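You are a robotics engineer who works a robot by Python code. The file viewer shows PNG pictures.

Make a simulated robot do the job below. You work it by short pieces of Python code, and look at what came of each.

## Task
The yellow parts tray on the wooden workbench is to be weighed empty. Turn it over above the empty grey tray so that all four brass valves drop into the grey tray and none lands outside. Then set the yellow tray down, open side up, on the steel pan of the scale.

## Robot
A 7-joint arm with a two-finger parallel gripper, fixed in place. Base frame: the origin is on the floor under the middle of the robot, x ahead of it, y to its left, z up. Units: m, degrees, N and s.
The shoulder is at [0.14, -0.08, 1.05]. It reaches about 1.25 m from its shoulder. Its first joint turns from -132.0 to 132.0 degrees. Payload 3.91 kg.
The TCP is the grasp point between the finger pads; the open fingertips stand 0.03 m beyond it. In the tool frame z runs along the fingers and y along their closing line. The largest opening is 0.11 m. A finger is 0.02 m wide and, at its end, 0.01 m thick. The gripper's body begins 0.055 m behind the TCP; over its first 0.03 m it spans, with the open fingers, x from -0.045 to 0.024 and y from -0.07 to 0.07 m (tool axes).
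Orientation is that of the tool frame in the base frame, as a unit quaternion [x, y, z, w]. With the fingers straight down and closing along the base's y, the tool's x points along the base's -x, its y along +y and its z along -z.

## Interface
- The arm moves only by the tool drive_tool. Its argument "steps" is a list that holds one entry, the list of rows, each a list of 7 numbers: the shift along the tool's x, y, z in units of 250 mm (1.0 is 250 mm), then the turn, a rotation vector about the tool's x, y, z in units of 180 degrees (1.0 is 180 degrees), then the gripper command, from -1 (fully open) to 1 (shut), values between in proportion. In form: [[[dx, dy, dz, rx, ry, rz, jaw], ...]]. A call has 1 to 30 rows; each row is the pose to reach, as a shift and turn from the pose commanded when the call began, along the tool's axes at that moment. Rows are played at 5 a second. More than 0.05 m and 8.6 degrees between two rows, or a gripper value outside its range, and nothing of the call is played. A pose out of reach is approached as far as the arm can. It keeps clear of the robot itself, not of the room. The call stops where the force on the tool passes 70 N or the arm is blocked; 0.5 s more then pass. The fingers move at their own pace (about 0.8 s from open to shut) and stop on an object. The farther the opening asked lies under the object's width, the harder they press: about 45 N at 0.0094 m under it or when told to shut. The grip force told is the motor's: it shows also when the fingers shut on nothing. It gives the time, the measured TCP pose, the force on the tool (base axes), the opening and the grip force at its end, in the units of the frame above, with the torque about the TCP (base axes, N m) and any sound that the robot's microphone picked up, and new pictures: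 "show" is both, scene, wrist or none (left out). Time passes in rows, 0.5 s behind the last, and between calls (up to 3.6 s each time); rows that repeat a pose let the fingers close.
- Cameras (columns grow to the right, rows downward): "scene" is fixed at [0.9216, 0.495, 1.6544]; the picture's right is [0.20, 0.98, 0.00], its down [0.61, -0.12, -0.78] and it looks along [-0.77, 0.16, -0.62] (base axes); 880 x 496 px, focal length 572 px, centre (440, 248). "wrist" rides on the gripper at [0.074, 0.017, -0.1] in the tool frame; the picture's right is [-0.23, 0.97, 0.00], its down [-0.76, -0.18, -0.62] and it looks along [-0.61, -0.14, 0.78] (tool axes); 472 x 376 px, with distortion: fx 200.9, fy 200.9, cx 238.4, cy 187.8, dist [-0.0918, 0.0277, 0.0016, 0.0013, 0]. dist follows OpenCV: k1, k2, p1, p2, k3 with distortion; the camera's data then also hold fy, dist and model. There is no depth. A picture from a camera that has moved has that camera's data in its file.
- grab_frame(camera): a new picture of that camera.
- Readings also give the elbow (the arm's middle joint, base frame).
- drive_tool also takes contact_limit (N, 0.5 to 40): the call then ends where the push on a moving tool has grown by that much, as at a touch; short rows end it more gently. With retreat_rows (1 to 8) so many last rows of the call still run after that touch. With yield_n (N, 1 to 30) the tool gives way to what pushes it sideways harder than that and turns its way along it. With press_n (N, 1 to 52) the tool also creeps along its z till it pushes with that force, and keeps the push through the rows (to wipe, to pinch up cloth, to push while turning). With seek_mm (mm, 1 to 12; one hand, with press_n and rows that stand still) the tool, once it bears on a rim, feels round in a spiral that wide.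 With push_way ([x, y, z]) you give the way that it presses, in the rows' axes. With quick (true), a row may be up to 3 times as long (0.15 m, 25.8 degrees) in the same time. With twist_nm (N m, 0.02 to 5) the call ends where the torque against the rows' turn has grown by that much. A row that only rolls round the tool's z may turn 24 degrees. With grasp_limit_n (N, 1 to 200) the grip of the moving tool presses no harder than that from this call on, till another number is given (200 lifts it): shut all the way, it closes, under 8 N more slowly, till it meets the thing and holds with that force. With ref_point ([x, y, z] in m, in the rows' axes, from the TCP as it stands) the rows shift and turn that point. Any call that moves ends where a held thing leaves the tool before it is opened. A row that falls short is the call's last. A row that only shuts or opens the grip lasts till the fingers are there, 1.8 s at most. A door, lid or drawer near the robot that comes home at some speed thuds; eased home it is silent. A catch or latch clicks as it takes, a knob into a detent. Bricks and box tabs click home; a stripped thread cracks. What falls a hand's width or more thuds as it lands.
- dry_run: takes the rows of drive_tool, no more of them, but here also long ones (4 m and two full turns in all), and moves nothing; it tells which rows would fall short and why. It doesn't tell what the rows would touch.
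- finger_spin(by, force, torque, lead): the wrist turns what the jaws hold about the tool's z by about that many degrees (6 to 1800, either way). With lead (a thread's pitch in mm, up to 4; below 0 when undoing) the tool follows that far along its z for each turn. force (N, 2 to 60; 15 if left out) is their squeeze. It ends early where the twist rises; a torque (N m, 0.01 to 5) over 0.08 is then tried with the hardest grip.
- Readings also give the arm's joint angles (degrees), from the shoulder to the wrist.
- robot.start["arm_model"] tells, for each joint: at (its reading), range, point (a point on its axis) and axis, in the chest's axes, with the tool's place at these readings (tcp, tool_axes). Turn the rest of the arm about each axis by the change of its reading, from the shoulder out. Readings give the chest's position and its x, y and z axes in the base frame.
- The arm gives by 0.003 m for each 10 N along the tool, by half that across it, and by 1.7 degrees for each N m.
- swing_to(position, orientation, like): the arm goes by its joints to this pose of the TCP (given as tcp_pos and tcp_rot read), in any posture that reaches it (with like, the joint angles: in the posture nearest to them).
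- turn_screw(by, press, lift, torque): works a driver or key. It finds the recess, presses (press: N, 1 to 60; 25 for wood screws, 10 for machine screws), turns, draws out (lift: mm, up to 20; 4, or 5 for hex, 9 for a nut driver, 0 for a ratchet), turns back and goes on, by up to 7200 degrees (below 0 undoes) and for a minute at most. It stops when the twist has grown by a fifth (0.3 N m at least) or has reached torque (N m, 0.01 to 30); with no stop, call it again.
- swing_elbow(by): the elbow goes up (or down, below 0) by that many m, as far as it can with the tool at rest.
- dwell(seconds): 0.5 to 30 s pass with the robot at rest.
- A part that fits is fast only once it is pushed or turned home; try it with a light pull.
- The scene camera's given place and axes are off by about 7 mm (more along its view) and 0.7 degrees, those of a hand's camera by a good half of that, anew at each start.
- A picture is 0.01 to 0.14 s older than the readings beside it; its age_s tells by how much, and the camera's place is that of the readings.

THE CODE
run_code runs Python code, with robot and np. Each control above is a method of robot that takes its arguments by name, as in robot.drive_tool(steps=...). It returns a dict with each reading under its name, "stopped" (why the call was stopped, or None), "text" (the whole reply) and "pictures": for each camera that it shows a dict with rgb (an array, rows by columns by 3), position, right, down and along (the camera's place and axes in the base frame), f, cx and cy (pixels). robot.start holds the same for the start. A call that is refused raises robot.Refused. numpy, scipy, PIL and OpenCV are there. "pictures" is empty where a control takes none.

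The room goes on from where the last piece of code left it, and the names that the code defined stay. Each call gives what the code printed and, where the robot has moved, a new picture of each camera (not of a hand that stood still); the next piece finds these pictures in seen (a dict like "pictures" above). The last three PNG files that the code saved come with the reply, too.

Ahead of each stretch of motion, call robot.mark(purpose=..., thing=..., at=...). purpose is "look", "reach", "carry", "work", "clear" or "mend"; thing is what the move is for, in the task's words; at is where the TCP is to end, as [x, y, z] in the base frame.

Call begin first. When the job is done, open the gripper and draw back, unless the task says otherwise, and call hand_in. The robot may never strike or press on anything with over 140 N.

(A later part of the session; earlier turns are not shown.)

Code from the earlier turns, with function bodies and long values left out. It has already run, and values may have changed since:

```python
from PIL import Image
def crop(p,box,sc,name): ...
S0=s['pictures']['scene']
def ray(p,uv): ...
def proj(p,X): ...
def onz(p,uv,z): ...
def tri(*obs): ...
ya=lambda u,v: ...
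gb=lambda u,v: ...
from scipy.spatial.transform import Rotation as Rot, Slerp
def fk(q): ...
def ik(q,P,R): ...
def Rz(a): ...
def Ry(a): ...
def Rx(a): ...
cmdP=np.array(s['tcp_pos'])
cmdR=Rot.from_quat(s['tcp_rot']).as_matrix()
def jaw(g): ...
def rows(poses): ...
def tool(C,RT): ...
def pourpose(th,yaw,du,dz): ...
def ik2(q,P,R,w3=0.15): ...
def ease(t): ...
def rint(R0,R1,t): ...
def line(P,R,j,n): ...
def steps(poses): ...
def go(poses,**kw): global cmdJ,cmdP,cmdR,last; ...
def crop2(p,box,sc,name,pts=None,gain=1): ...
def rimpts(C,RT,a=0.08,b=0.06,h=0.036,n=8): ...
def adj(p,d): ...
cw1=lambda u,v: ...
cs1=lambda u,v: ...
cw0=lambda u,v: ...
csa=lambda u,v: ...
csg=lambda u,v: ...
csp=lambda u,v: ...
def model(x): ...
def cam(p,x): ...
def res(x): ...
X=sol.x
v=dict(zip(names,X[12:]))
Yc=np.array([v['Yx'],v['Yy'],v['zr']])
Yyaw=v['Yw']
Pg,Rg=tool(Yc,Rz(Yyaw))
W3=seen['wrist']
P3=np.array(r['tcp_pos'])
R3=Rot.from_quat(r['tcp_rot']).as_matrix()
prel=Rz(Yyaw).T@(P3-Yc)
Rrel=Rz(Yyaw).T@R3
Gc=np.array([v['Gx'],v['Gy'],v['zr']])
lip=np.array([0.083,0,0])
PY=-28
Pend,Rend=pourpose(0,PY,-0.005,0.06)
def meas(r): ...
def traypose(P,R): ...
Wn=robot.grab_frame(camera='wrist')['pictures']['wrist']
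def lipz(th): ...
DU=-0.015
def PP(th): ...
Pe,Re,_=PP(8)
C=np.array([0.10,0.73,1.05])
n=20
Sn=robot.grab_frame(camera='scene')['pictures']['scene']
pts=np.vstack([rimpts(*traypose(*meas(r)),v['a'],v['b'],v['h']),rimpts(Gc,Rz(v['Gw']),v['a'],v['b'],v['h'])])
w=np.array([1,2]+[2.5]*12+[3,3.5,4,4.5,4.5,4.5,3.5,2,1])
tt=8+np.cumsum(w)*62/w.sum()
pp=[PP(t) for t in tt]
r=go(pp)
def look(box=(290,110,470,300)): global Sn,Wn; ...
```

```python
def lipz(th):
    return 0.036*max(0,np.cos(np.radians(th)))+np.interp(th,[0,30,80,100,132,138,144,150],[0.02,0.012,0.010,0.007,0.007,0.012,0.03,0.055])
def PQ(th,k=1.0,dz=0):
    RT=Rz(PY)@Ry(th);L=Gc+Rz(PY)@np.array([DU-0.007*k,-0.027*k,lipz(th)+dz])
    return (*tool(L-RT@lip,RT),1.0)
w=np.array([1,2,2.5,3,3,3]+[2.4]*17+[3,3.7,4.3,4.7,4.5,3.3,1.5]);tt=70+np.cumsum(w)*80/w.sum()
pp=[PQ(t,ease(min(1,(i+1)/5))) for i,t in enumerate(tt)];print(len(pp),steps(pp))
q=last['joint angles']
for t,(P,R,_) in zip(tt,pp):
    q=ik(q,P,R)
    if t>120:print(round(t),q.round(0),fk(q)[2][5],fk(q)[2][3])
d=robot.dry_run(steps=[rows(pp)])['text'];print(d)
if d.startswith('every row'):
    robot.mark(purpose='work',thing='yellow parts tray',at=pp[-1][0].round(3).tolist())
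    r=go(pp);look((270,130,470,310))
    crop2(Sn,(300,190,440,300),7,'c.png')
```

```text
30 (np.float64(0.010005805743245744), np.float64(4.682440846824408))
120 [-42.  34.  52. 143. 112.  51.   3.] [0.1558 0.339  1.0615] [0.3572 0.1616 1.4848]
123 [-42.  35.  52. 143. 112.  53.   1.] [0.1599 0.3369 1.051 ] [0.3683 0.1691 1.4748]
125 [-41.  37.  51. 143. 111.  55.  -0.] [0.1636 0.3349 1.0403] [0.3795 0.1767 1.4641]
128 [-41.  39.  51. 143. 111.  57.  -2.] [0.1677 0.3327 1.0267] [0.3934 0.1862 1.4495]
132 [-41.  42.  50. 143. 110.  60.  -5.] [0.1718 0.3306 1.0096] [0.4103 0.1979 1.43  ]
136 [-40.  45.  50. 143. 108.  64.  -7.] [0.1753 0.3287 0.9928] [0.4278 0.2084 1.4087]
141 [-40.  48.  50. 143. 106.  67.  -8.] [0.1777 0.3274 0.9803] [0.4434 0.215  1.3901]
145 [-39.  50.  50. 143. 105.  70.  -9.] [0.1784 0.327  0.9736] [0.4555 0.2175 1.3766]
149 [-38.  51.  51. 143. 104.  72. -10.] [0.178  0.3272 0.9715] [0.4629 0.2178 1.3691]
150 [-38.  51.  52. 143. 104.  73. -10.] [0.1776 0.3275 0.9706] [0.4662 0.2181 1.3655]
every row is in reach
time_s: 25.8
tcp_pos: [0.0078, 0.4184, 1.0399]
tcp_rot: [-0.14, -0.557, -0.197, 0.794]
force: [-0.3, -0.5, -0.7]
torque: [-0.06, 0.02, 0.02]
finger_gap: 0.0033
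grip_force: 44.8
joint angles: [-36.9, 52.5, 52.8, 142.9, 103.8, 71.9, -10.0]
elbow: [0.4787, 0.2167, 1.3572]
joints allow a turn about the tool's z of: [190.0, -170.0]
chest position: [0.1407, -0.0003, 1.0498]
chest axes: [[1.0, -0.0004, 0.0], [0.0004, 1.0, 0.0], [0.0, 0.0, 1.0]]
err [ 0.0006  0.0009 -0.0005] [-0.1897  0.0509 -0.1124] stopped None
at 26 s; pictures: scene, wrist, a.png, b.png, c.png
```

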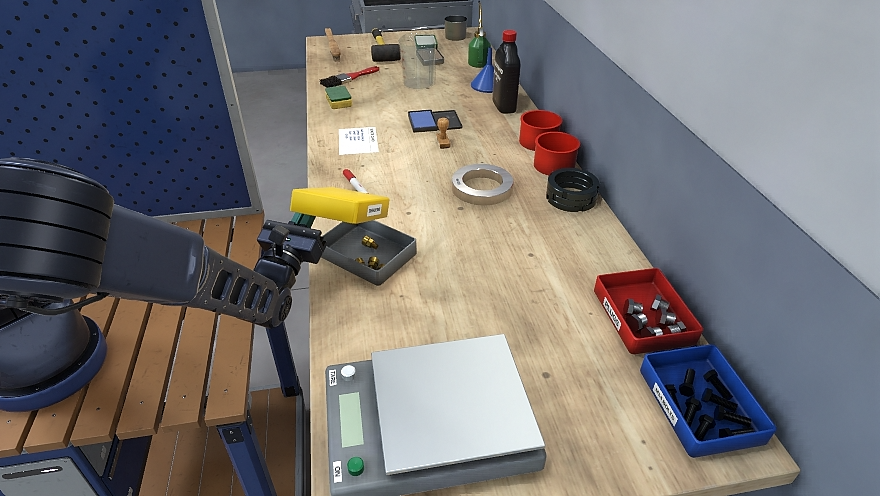

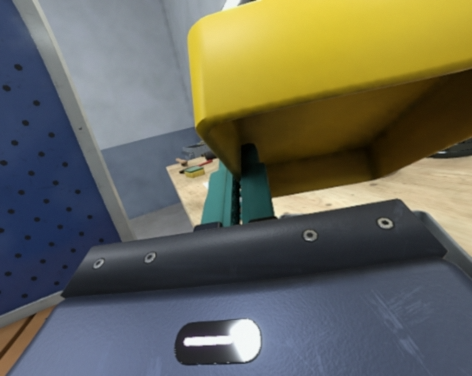

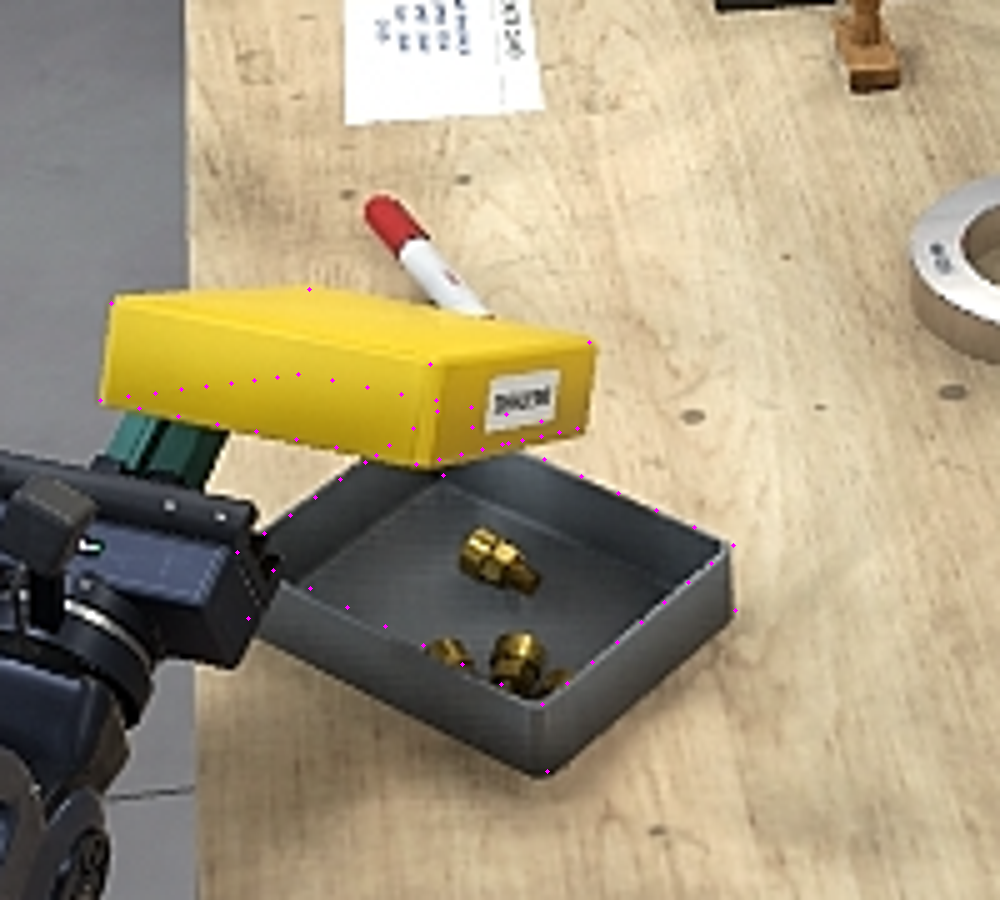

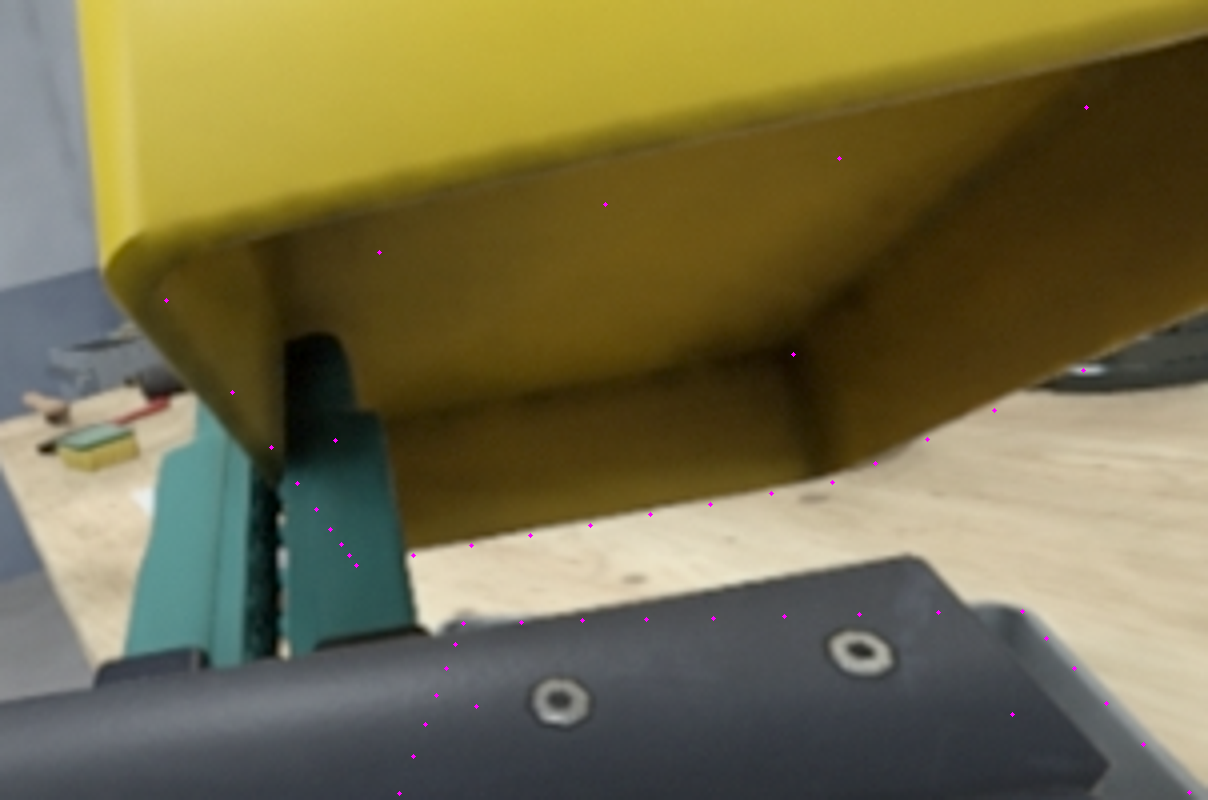

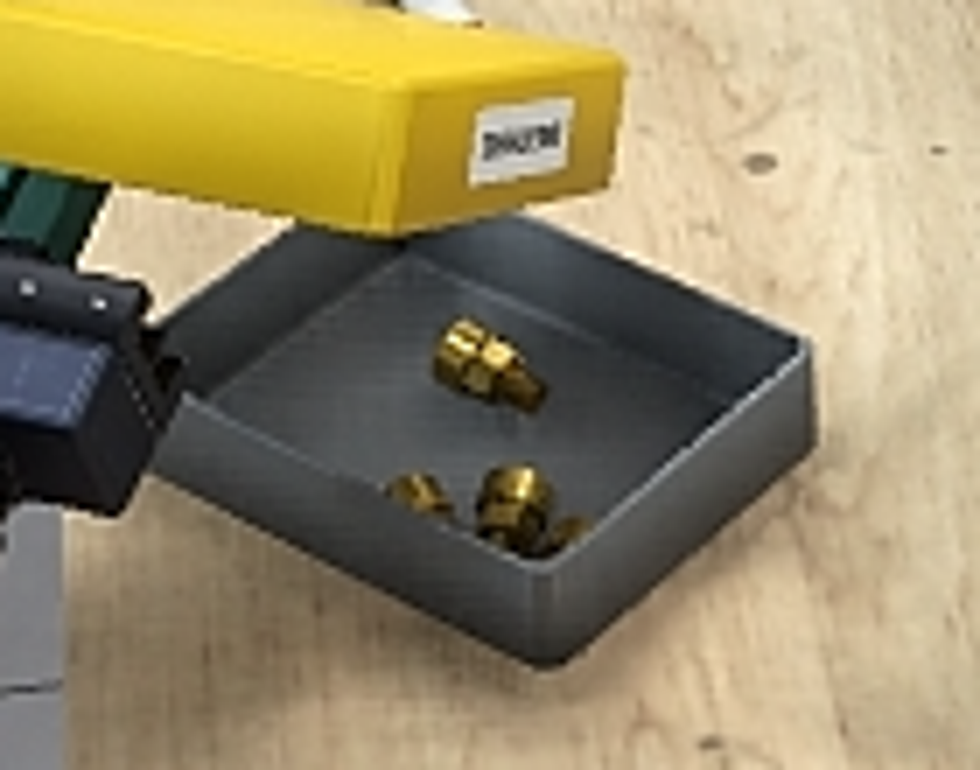

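```python
Pc=np.array([v['Px'],v['Py'],v['Pz']+v['h']])
Pp,Rp=tool(Pc,Rz(0));print(Pp)
A=cmdP.copy();B=Pp+[0,0,0.015];C1=np.array([0.06,0.58,1.14]);C2=np.array([0.40,0.58,1.12])
def carry(e):
    P=(1-e)**3*A+3*e*(1-e)**2*C1+3*e*e*(1-e)*C2+e**3*B
    k=min(1,e/0.95)
    return P,Rz(PY*(1-k)**2)@Ry(150*(1-k))@Rrel,1.0
Pm,Rm=meas(last)
def wcam(P,R):
    c=cam(Wn,X);M=R@Rm.T
    c['position']=P+M@(c['position']-Pm)
    for k in('right','down','along'):c[k]=M@c[k]
    return c
gp=Gc+np.array([[.07,-.05,-.025],[0,-.05,-.025],[0,0,-.025],[.07,0,-.025]])@Rz(v['Gw']).T
q=last['joint angles']
for e in np.arange(.05,1.01,.05):
    P,R,_=carry(e);q=ik(q,P,R)
    print(round(e,2),P.round(3),q.round(0),fk(q)[2][5].round(2),'low',rimpts(*traypose(P,R),.085,.066)[:,2].min().round(3),proj(wcam(P,R),gp).round(0).tolist() if e<.6 else '')
print(robot.dry_run(steps=[rows([carry(e) for e in np.arange(.05,1.01,.05)])])['text'])
```

```text
[0.4176 0.5488 1.004 ]
0.05 [0.017 0.441 1.054] [-35.  46.  54. 140. 101.  66.   1.] [0.2  0.36 1.01] low 0.996 [[418.0, 321.0], [326.0, 302.0], [329.0, 262.0], [403.0, 271.0]]
0.1 [0.031 0.462 1.067] [-34.  40.  53. 136.  95.  61.  12.] [0.22 0.38 1.05] low 0.998 [[371.0, 309.0], [297.0, 290.0], [306.0, 253.0], [369.0, 265.0]]
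0.15 [0.048 0.48  1.077] [-34.  35.  52. 132.  87.  58.  23.] [0.24 0.41 1.09] low 1.0 [[334.0, 290.0], [274.0, 270.0], [285.0, 237.0], [340.0, 250.0]]
0.2 [0.068 0.497 1.086] [-35.  31.  50. 128.  78.  56.  34.] [0.26 0.44 1.13] low 1.002 [[306.0, 265.0], [255.0, 247.0], [268.0, 218.0], [316.0, 231.0]]
0.25 [0.091 0.511 1.093] [-36.  28.  47. 124.  68.  56.  43.] [0.28 0.46 1.16] low 1.003 [[284.0, 239.0], [240.0, 222.0], [254.0, 195.0], [296.0, 209.0]]
0.3 [0.116 0.523 1.099] [-39.  26.  44. 120.  58.  56.  51.] [0.29 0.48 1.19] low 1.005 [[267.0, 211.0], [228.0, 195.0], [241.0, 170.0], [280.0, 184.0]]
0.35 [0.142 0.534 1.103] [-41.  24.  40. 116.  49.  57.  58.] [0.31 0.5  1.22] low 1.007 [[253.0, 183.0], [217.0, 167.0], [230.0, 142.0], [266.0, 156.0]]
0.4 [0.169 0.543 1.105] [-43.  23.  37. 112.  40.  58.  63.] [0.32 0.52 1.25] low 1.007 [[241.0, 153.0], [205.0, 137.0], [219.0, 112.0], [255.0, 126.0]]
0.45 [0.197 0.55  1.106] [-46.  23.  34. 109.  31.  59.  68.] [0.32 0.53 1.27] low 1.004 [[229.0, 120.0], [193.0, 103.0], [207.0, 77.0], [243.0, 93.0]]
0.5 [0.226 0.556 1.105] [-48.  22.  31. 107.  23.  60.  71.] [0.33 0.54 1.28] low 1.002 [[217.0, 84.0], [178.0, 65.0], [192.0, 35.0], [232.0, 53.0]]
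0.55 [0.254 0.56  1.103] [-51.  22.  28. 105.  15.  59.  74.] [0.33 0.55 1.29] low 1.0 [[202.0, 41.0], [160.0, 18.0], [174.0, -21.0], [219.0, 5.0]]
0.6 [0.281 0.563 1.099] [-53.  22.  25. 104.   7.  59.  77.] [0.33 0.56 1.3 ] low 0.999 
0.65 [0.307 0.564 1.094] [-56.  22.  22. 103.  -1.  58.  80.] [0.33 0.56 1.3 ] low 0.998 
0.7 [0.331 0.565 1.087] [-59.  22.  19. 103.  -9.  56.  83.] [0.33 0.57 1.29] low 0.998 
0.75 [0.353 0.564 1.079] [-62.  22.  16. 104. -18.  54.  88.] [0.32 0.57 1.28] low 0.998 
0.8 [0.373 0.563 1.07 ] [-65.  22.  12. 105. -27.  52.  93.] [0.32 0.56 1.27] low 0.998 
0.85 [0.39  0.56  1.059] [-69.  23.   9. 107. -36.  50. 100.] [0.31 0.56 1.25] low 0.998 
0.9 [0.403 0.557 1.047] [-73.  24.   5. 109. -46.  50. 108.] [0.29 0.56 1.22] low 0.998 
0.95 [0.413 0.553 1.034] [-77.  25.   1. 111. -56.  50. 118.] [0.28 0.55 1.19] low 0.997 
1.0 [0.418 0.549 1.019] [-77.  26.   0. 112. -57.  49. 119.] [0.29 0.55 1.18] low 0.983 
every row is in reach
at 26 s; pictures: scene, wrist
```

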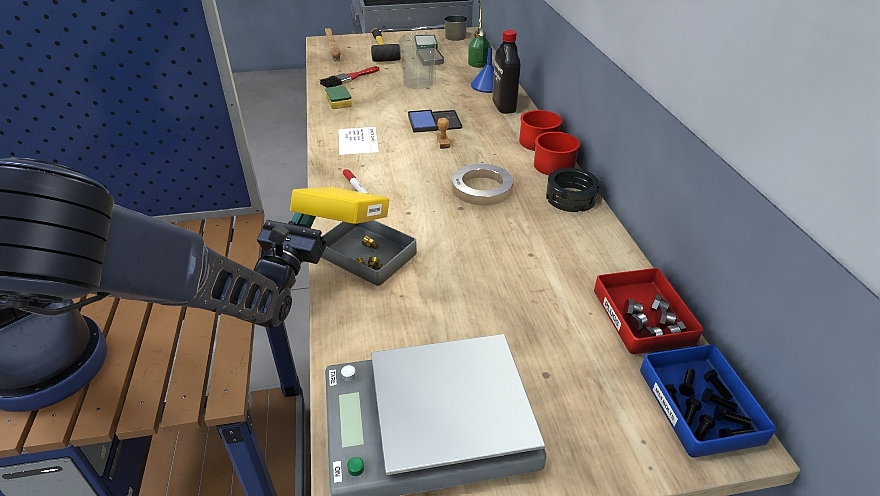

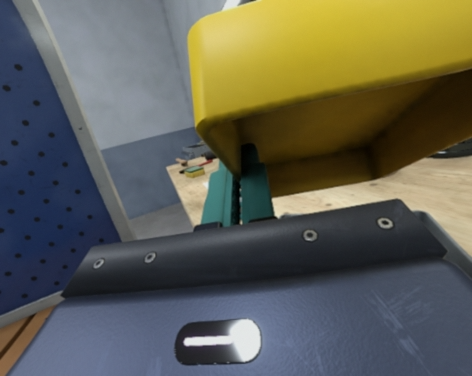

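```python
C1=np.array([0.07,0.63,1.15]);C2=np.array([0.40,0.59,1.13])
def carry(e):
    P=(1-e)**3*A+3*e*(1-e)**2*C1+3*e*e*(1-e)*C2+e**3*B
    k=min(1,e/0.97)
    return P,Rz(PY*(1-ease(np.clip((k-.25)/.75,0,1))))@Ry(150*(1-k))@Rrel,1.0
q=last['joint angles']
for e in np.arange(.05,1.01,.05):
    P,R,_=carry(e);q=ik(q,P,R)
    print(round(e,2),P.round(3),q.round(0),'low',rimpts(*traypose(P,R),.085,.066)[:,2].min().round(3),proj(wcam(P,R),gp).round(0).tolist() if .3<e<.55 else '')
EM=0.42
uv=proj(wcam(*carry(EM)[:2]),gp);print(uv)
d=robot.dry_run(steps=[rows([carry(e) for e in np.arange(.05,1.01,.05)])])['text'];print(d)
w=np.array([1,2.5,4,5,5,5,5,5,5,5,5,4,2]);pp=[carry(e) for e in EM*np.cumsum(w)/w.sum()];print(steps(pp))
if d.startswith('every row') and uv[:,0].max()<195:
    robot.mark(purpose='carry',thing='yellow parts tray',at=Pp.round(3).tolist())
    r=go(pp)
    Wk=robot.grab_frame(camera='wrist')['pictures']['wrist'];crop2(Wk,(80,60,240,200),6,'a.png',None,1.2)
```

```text
0.05 [0.019 0.448 1.056] [-35.  46.  54. 140. 105.  66.  -1.] low 0.997 
0.1 [0.033 0.474 1.069] [-34.  39.  54. 137. 102.  60.   8.] low 1.001 
0.15 [0.052 0.497 1.081] [-33.  34.  54. 134.  98.  55.  18.] low 1.004 
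0.2 [0.072 0.517 1.091] [-33.  30.  52. 130.  90.  51.  28.] low 1.007 
0.25 [0.095 0.533 1.099] [-34.  27.  50. 126.  81.  48.  39.] low 1.009 
0.3 [0.12  0.547 1.105] [-36.  24.  47. 122.  71.  46.  50.] low 1.012 
0.35 [0.146 0.559 1.11 ] [-39.  22.  42. 118.  59.  47.  60.] low 1.014 [[232.0, 197.0], [194.0, 190.0], [201.0, 164.0], [238.0, 169.0]]
0.4 [0.174 0.567 1.112] [-42.  22.  38. 114.  48.  49.  69.] low 1.015 [[217.0, 170.0], [180.0, 164.0], [187.0, 137.0], [224.0, 142.0]]
0.45 [0.201 0.574 1.113] [-45.  22.  34. 110.  37.  51.  75.] low 1.012 [[203.0, 141.0], [166.0, 134.0], [173.0, 107.0], [210.0, 112.0]]
0.5 [0.229 0.578 1.112] [-48.  22.  30. 107.  27.  54.  80.] low 1.01 [[189.0, 108.0], [151.0, 100.0], [158.0, 70.0], [196.0, 78.0]]
0.55 [0.257 0.581 1.11 ] [-51.  22.  27. 104.  18.  56.  83.] low 1.008 
0.6 [0.284 0.582 1.106] [-54.  23.  24. 102.  10.  57.  85.] low 1.006 
0.65 [0.309 0.581 1.1  ] [-56.  23.  21. 101.   1.  58.  87.] low 1.004 
0.7 [0.333 0.579 1.093] [-58.  23.  19. 101.  -7.  57.  88.] low 1.002 
0.75 [0.355 0.576 1.085] [-61.  23.  16. 102. -15.  56.  90.] low 1.001 
0.8 [0.374 0.571 1.074] [-64.  23.  13. 103. -23.  54.  94.] low 0.999 
0.85 [0.391 0.566 1.063] [-67.  24.  10. 105. -33.  52.  99.] low 0.998 
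0.9 [0.404 0.561 1.05 ] [-71.  24.   6. 108. -42.  50. 105.] low 0.996 
0.95 [0.413 0.555 1.035] [-75.  25.   2. 110. -52.  49. 114.] low 0.994 
1.0 [0.418 0.549 1.019] [-77.  26.   0. 112. -57.  49. 119.] low 0.983 
[[211.4058 158.7589]
 [174.901  152.053 ]
 [181.7516 125.524 ]
 [218.1155 130.9345]]
every row is in reach
(np.float64(0.025972875598180237), np.float64(6.1811673137453615))
at 26 s; pictures: scene, wrist
```

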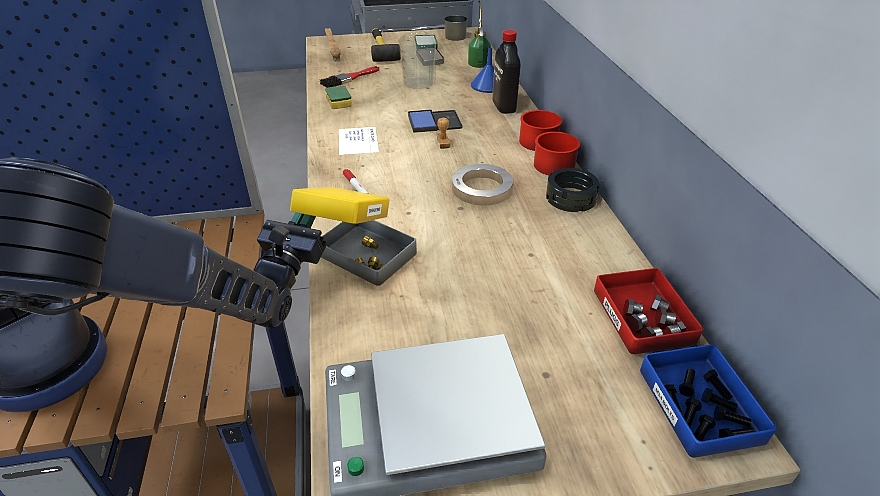

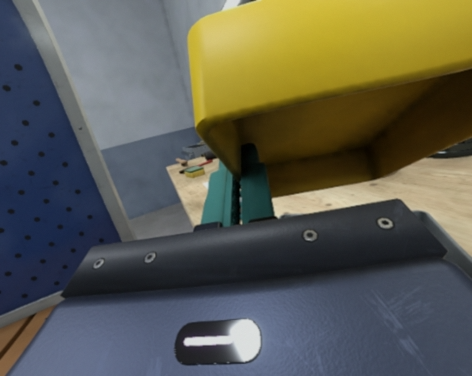

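```python
C1=np.array([0.06,0.665,1.15]);C2=np.array([0.39,0.595,1.13])
def carry(e):
    P=(1-e)**3*A+3*e*(1-e)**2*C1+3*e*e*(1-e)*C2+e**3*B
    k=min(1,e/0.97)
    return P,Rz(PY*(1-ease(np.clip((k-.35)/.65,0,1))))@Ry(150*(1-k))@Rrel,1.0
EM=0.41
uv=proj(wcam(*carry(EM)[:2]),gp);print(uv,carry(EM)[0])
d=robot.dry_run(steps=[rows([carry(e) for e in np.arange(.05,1.01,.05)])])['text'];print(d)
w=np.array([1,2.5,4,5,5,5,5,5,5,5,5,4,2]);pp=[carry(e) for e in EM*np.cumsum(w)/w.sum()];print(steps(pp))
if d.startswith('every row'):
    robot.mark(purpose='carry',thing='yellow parts tray',at=Pp.round(3).tolist())
    r=go(pp)
    Wk=robot.grab_frame(camera='wrist')['pictures']['wrist'];crop2(Wk,(130,90,240,190),9,'a.png',None,1.2)
```

```text
[[207.1899 176.0057]
 [170.4988 170.7234]
 [176.2071 143.8563]
 [212.5939 147.7904]] [0.172  0.5853 1.1125]
every row is in reach
(np.float64(0.027411780579320883), np.float64(5.926716989723787))
time_s: 29.1
tcp_pos: [0.1727, 0.5848, 1.1126]
tcp_rot: [0.216, 0.893, 0.093, -0.384]
force: [0.3, 0.2, -1.1]
torque: [-0.06, -0.01, -0.03]
finger_gap: 0.0033
grip_force: 44.7
joint angles: [-45.1, 22.0, 35.8, 112.6, 47.1, 46.5, 71.9]
elbow: [0.2876, 0.1067, 1.5388]
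joints allow a turn about the tool's z of: [100.0, -340.0]
chest position: [0.1407, -0.0003, 1.0498]
chest axes: [[1.0, -0.0004, 0.0], [0.0004, 1.0, 0.0], [0.0, 0.0, 1.0]]
err [ 0.0007 -0.0005  0.0001] [ 0.1197 -0.0179 -0.2544] stopped None
at 29 s; pictures: scene, wrist, a.png
```

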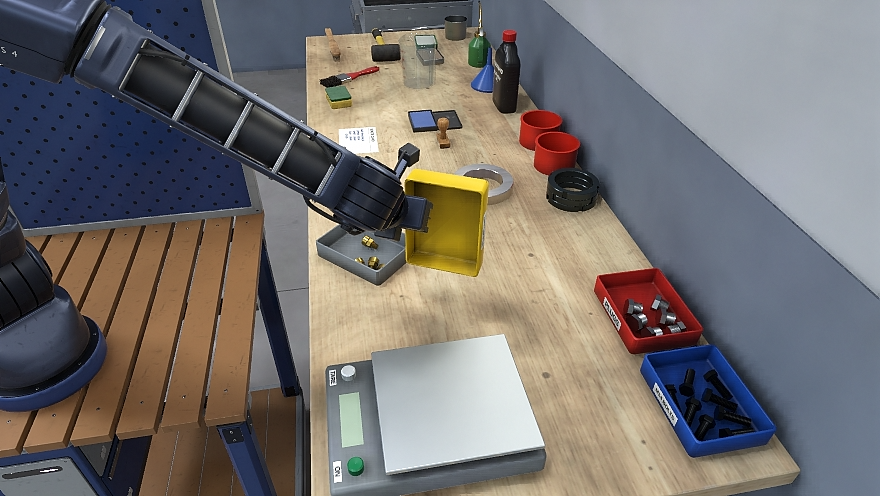

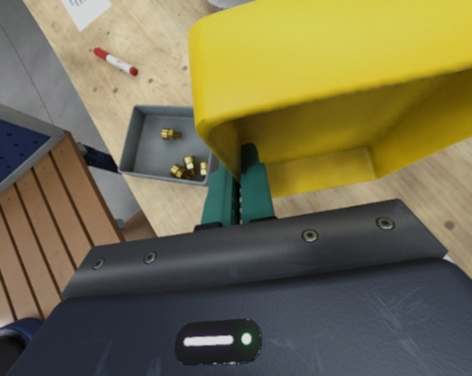

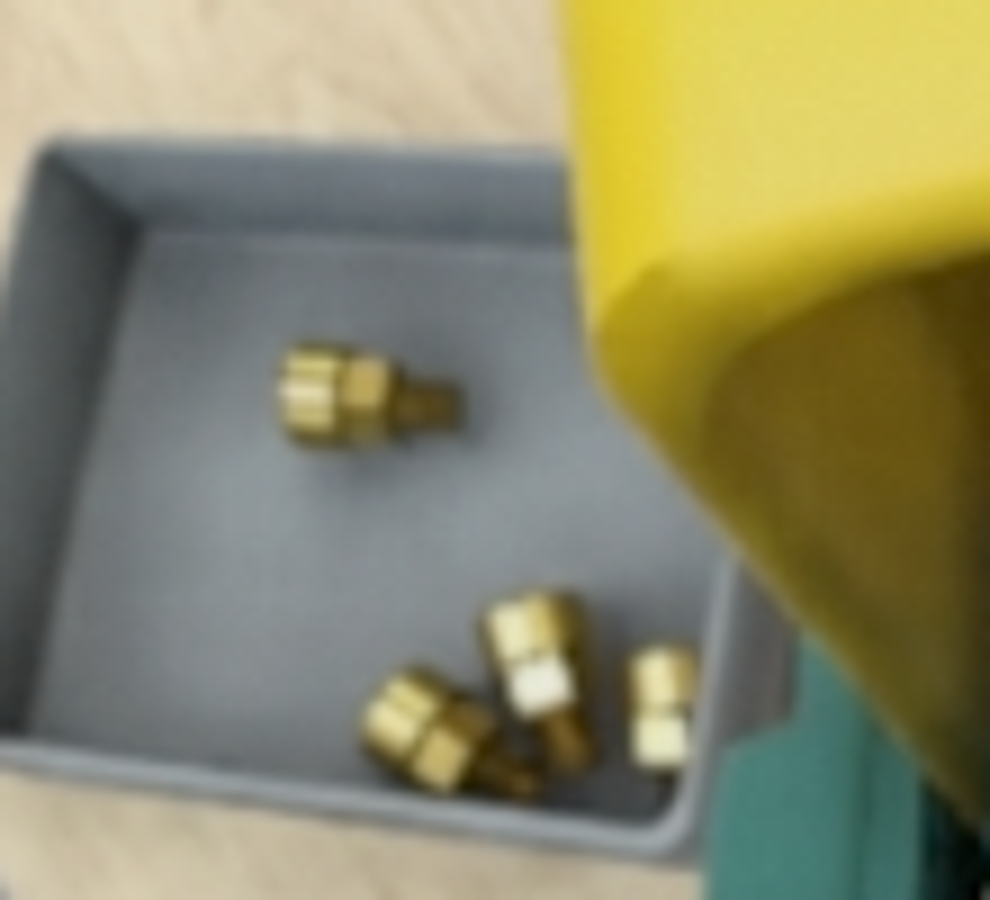

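```python
robot.mark(purpose='carry',thing='yellow parts tray',at=Pp.round(3).tolist())
w=np.array([1.5,3.5,5,5,5,5,5,5,5,5,5,5,5,4.5,4,3,2,1]);pp=[carry(e) for e in EM+(1-EM)*np.cumsum(w)/w.sum()];print(steps(pp))
r=go(pp)
if not r['stopped'] and np.linalg.norm(np.array(r['tcp_pos'])-B)<0.004:
    pp=[(B-[0,0,d],Rp,1.0) for d in (0.004,0.008,0.011,0.013,0.0145,0.016,0.017)]
    r=go(pp,contact_limit=3)
look((330,300,570,490))
```

```text
(np.float64(0.022205201925549957), np.float64(6.6637225746225734))
time_s: 33.0
tcp_pos: [0.4174, 0.5486, 1.0193]
tcp_rot: [0.001, 0.939, -0.001, 0.344]
force: [-1.1, 0.2, -1.2]
torque: [-0.09, -0.03, 0.03]
finger_gap: 0.0033
grip_force: 44.9
joint angles: [-78.5, 26.1, -1.9, 111.8, -56.4, 48.0, 118.6]
elbow: [0.1957, 0.1936, 1.5167]
joints allow a turn about the tool's z of: [120.0, -300.0]
chest position: [0.1407, -0.0003, 1.0498]
chest axes: [[1.0, -0.0004, 0.0], [0.0004, 1.0, -0.0001], [0.0, 0.0001, 1.0]]
err [-0.0002 -0.0002  0.0003] [ 0.0195 -0.1432 -0.0491] stopped None
time_s: 34.5
tcp_pos: [0.4174, 0.5495, 1.0084]
tcp_rot: [0.002, 0.94, -0.001, 0.343]
force: [0.2, -0.1, 0.8]
torque: [0.05, 0.1, -0.1]
finger_gap: 0.0033
grip_force: 45.1
joint angles: [-78.7, 26.8, -2.0, 112.1, -57.0, 47.3, 119.7]
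elbow: [0.198, 0.1973, 1.5117]
joints allow a turn about the tool's z of: [120.0, -300.0]
chest position: [0.1407, -0.0003, 1.0498]
chest axes: [[1.0, -0.0004, 0.0], [0.0004, 1.0, 0.0], [0.0, 0.0, 1.0]]
stopped in row 5: the force on the tool changed by as much as was asked; the commanded pose now lies on the row's line, as far along as the tool got
err [-0.0002  0.0007  0.0064] [ 0.0589  0.0036 -0.1567] stopped stopped in row 5: the force on the tool changed by as much as was asked; the commanded pose now lies on the row's line, as far along as the tool got
at 35 s; pictures: scene, wrist, a.png, b.png
```

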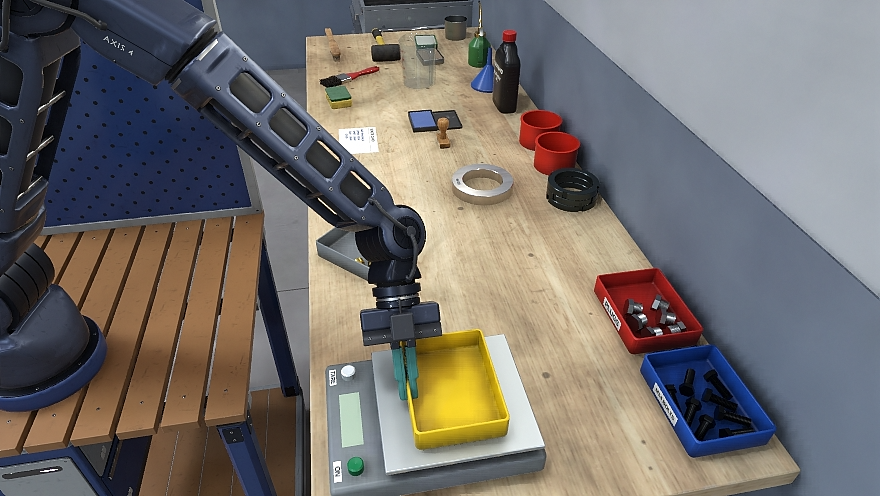

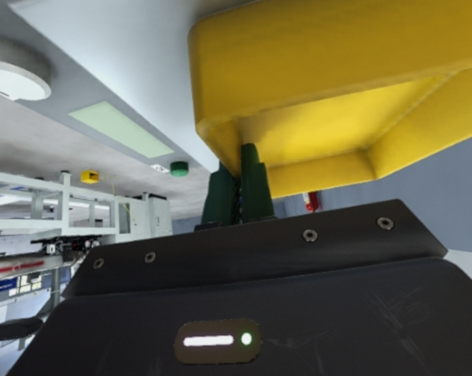

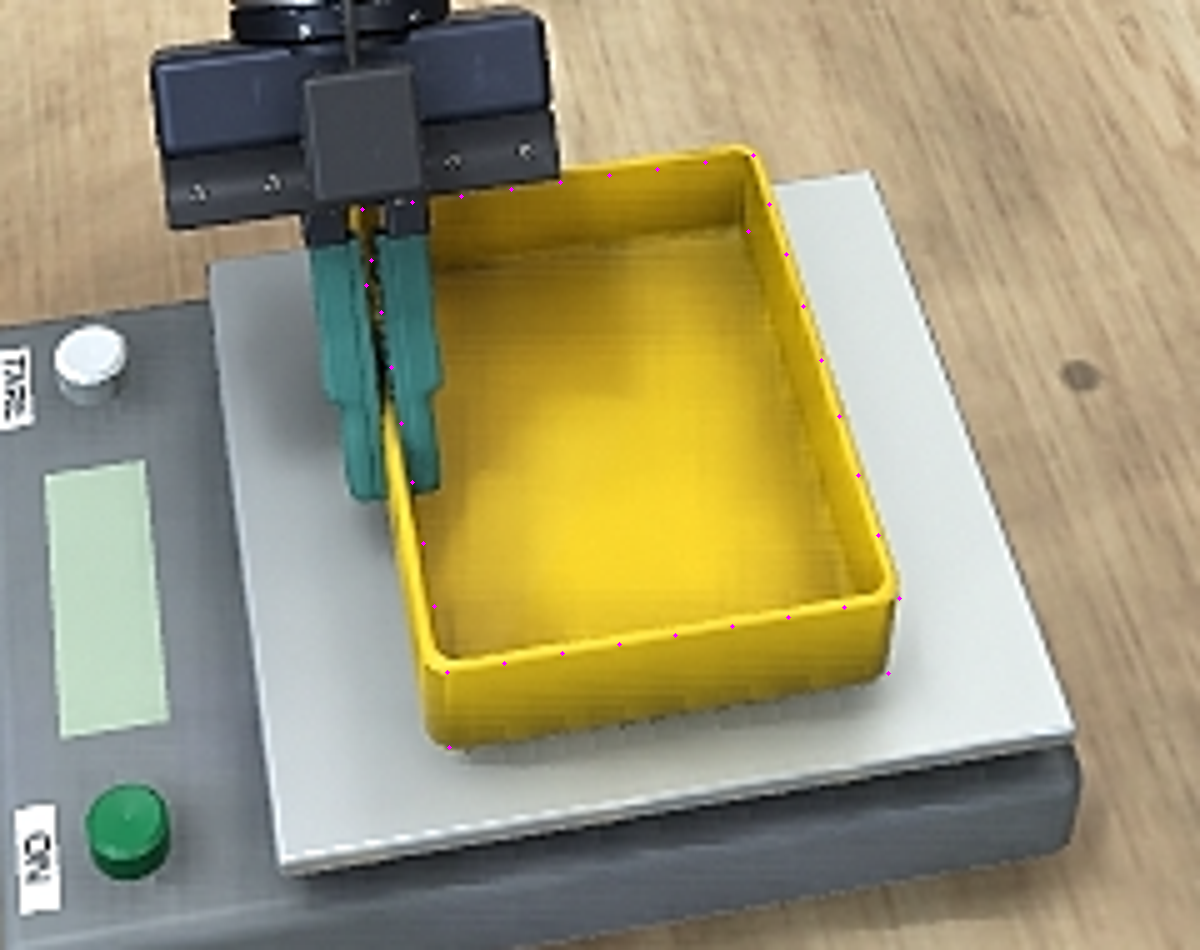

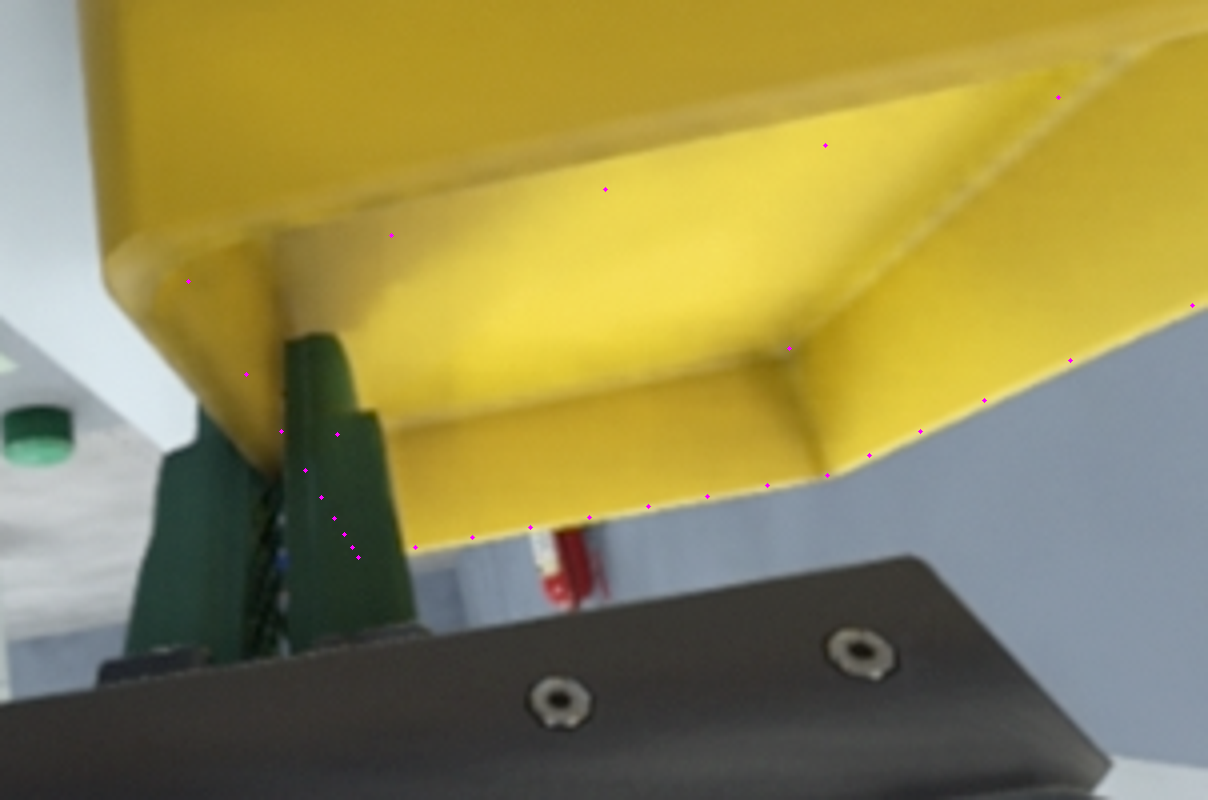

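```python
Pa=cmdP.copy();Ra=cmdR.copy();Pf=Pa+[-0.04,-0.01,0.16]
robot.mark(purpose='clear',thing='yellow parts tray',at=Pf.round(3).tolist())
pp=[(Pa,Ra,jaw(0.04))]
for t in np.arange(1,9)/8:
    pp.append((Pa+(Pf-Pa)*ease(t),Ra,jaw(0.04+0.07*np.clip((t-.375)/.5,0,1))))
r=go(pp)
Sn=robot.grab_frame(camera='scene')['pictures']['scene']
crop2(Sn,(310,300,570,496),4,'a.png')
df=np.abs(Sn['rgb'].astype(int)-S0['rgb']).max(2);Image.fromarray(np.clip(df*3,0,255).astype(np.uint8)).save('b.png')
```

```text
time_s: 37.4
tcp_pos: [0.3772, 0.5371, 1.1687]
tcp_rot: [0.002, 0.94, 0.001, 0.342]
force: [-0.2, -0.7, 0.1]
torque: [-0.01, 0.01, 0.03]
finger_gap: 0.11
grip_force: 0.1
joint angles: [-78.8, 15.1, 1.9, 107.9, -47.9, 59.8, 106.9]
elbow: [0.1733, 0.0995, 1.5612]
joints allow a turn about the tool's z of: [70.0, -280.0]
chest position: [0.1407, -0.0003, 1.0498]
chest axes: [[1.0, -0.0004, 0.0], [0.0004, 1.0, 0.0], [0.0, 0.0, 1.0]]
err [-0.0002 -0.0024  0.0003] [0.2155 0.1072 0.0784] stopped None
at 37 s; pictures: scene, wrist, a.png, b.png
```

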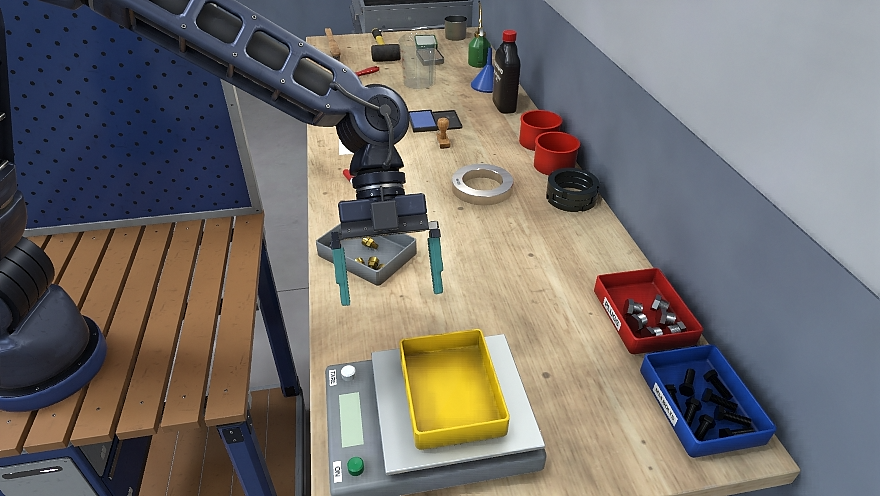

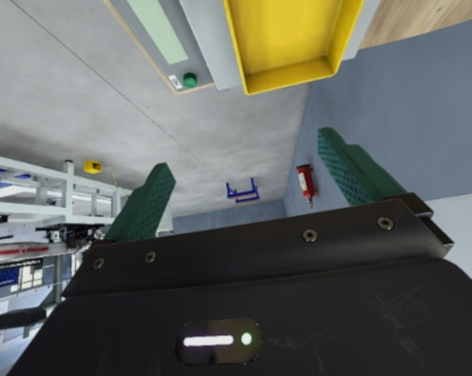

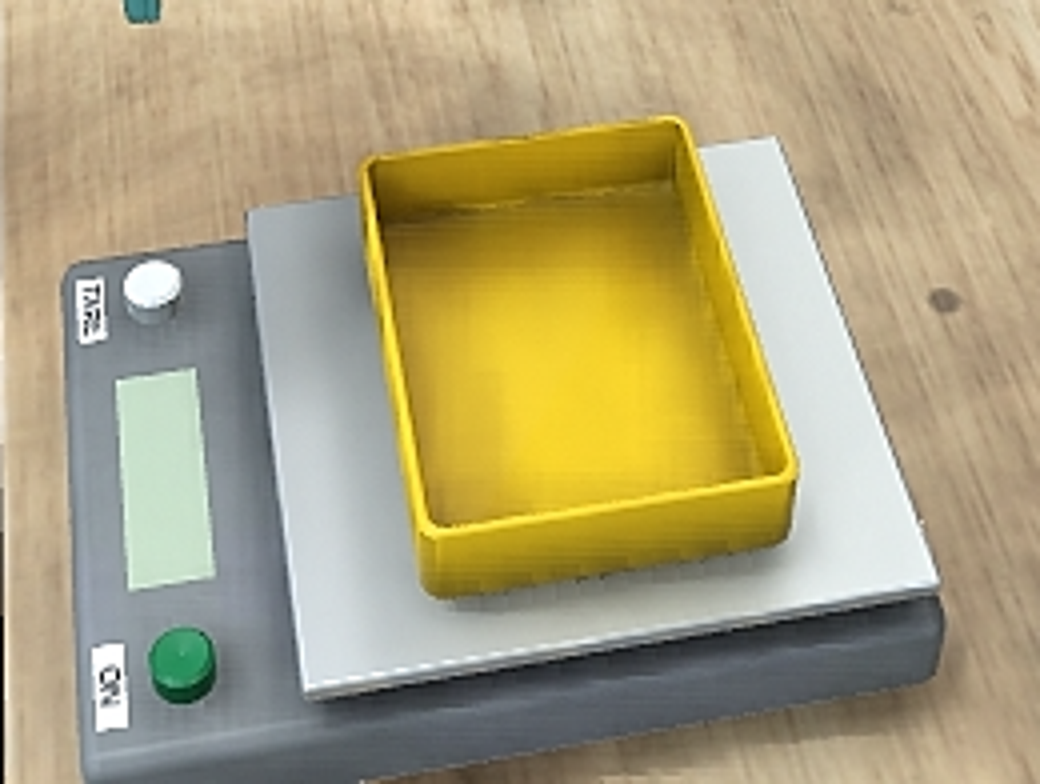

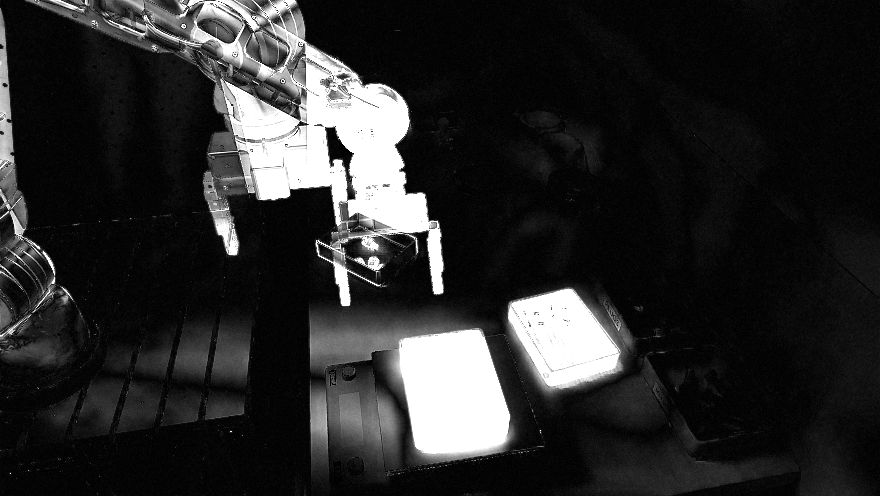

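Request:
hand_in()

```text
Handed in.
```

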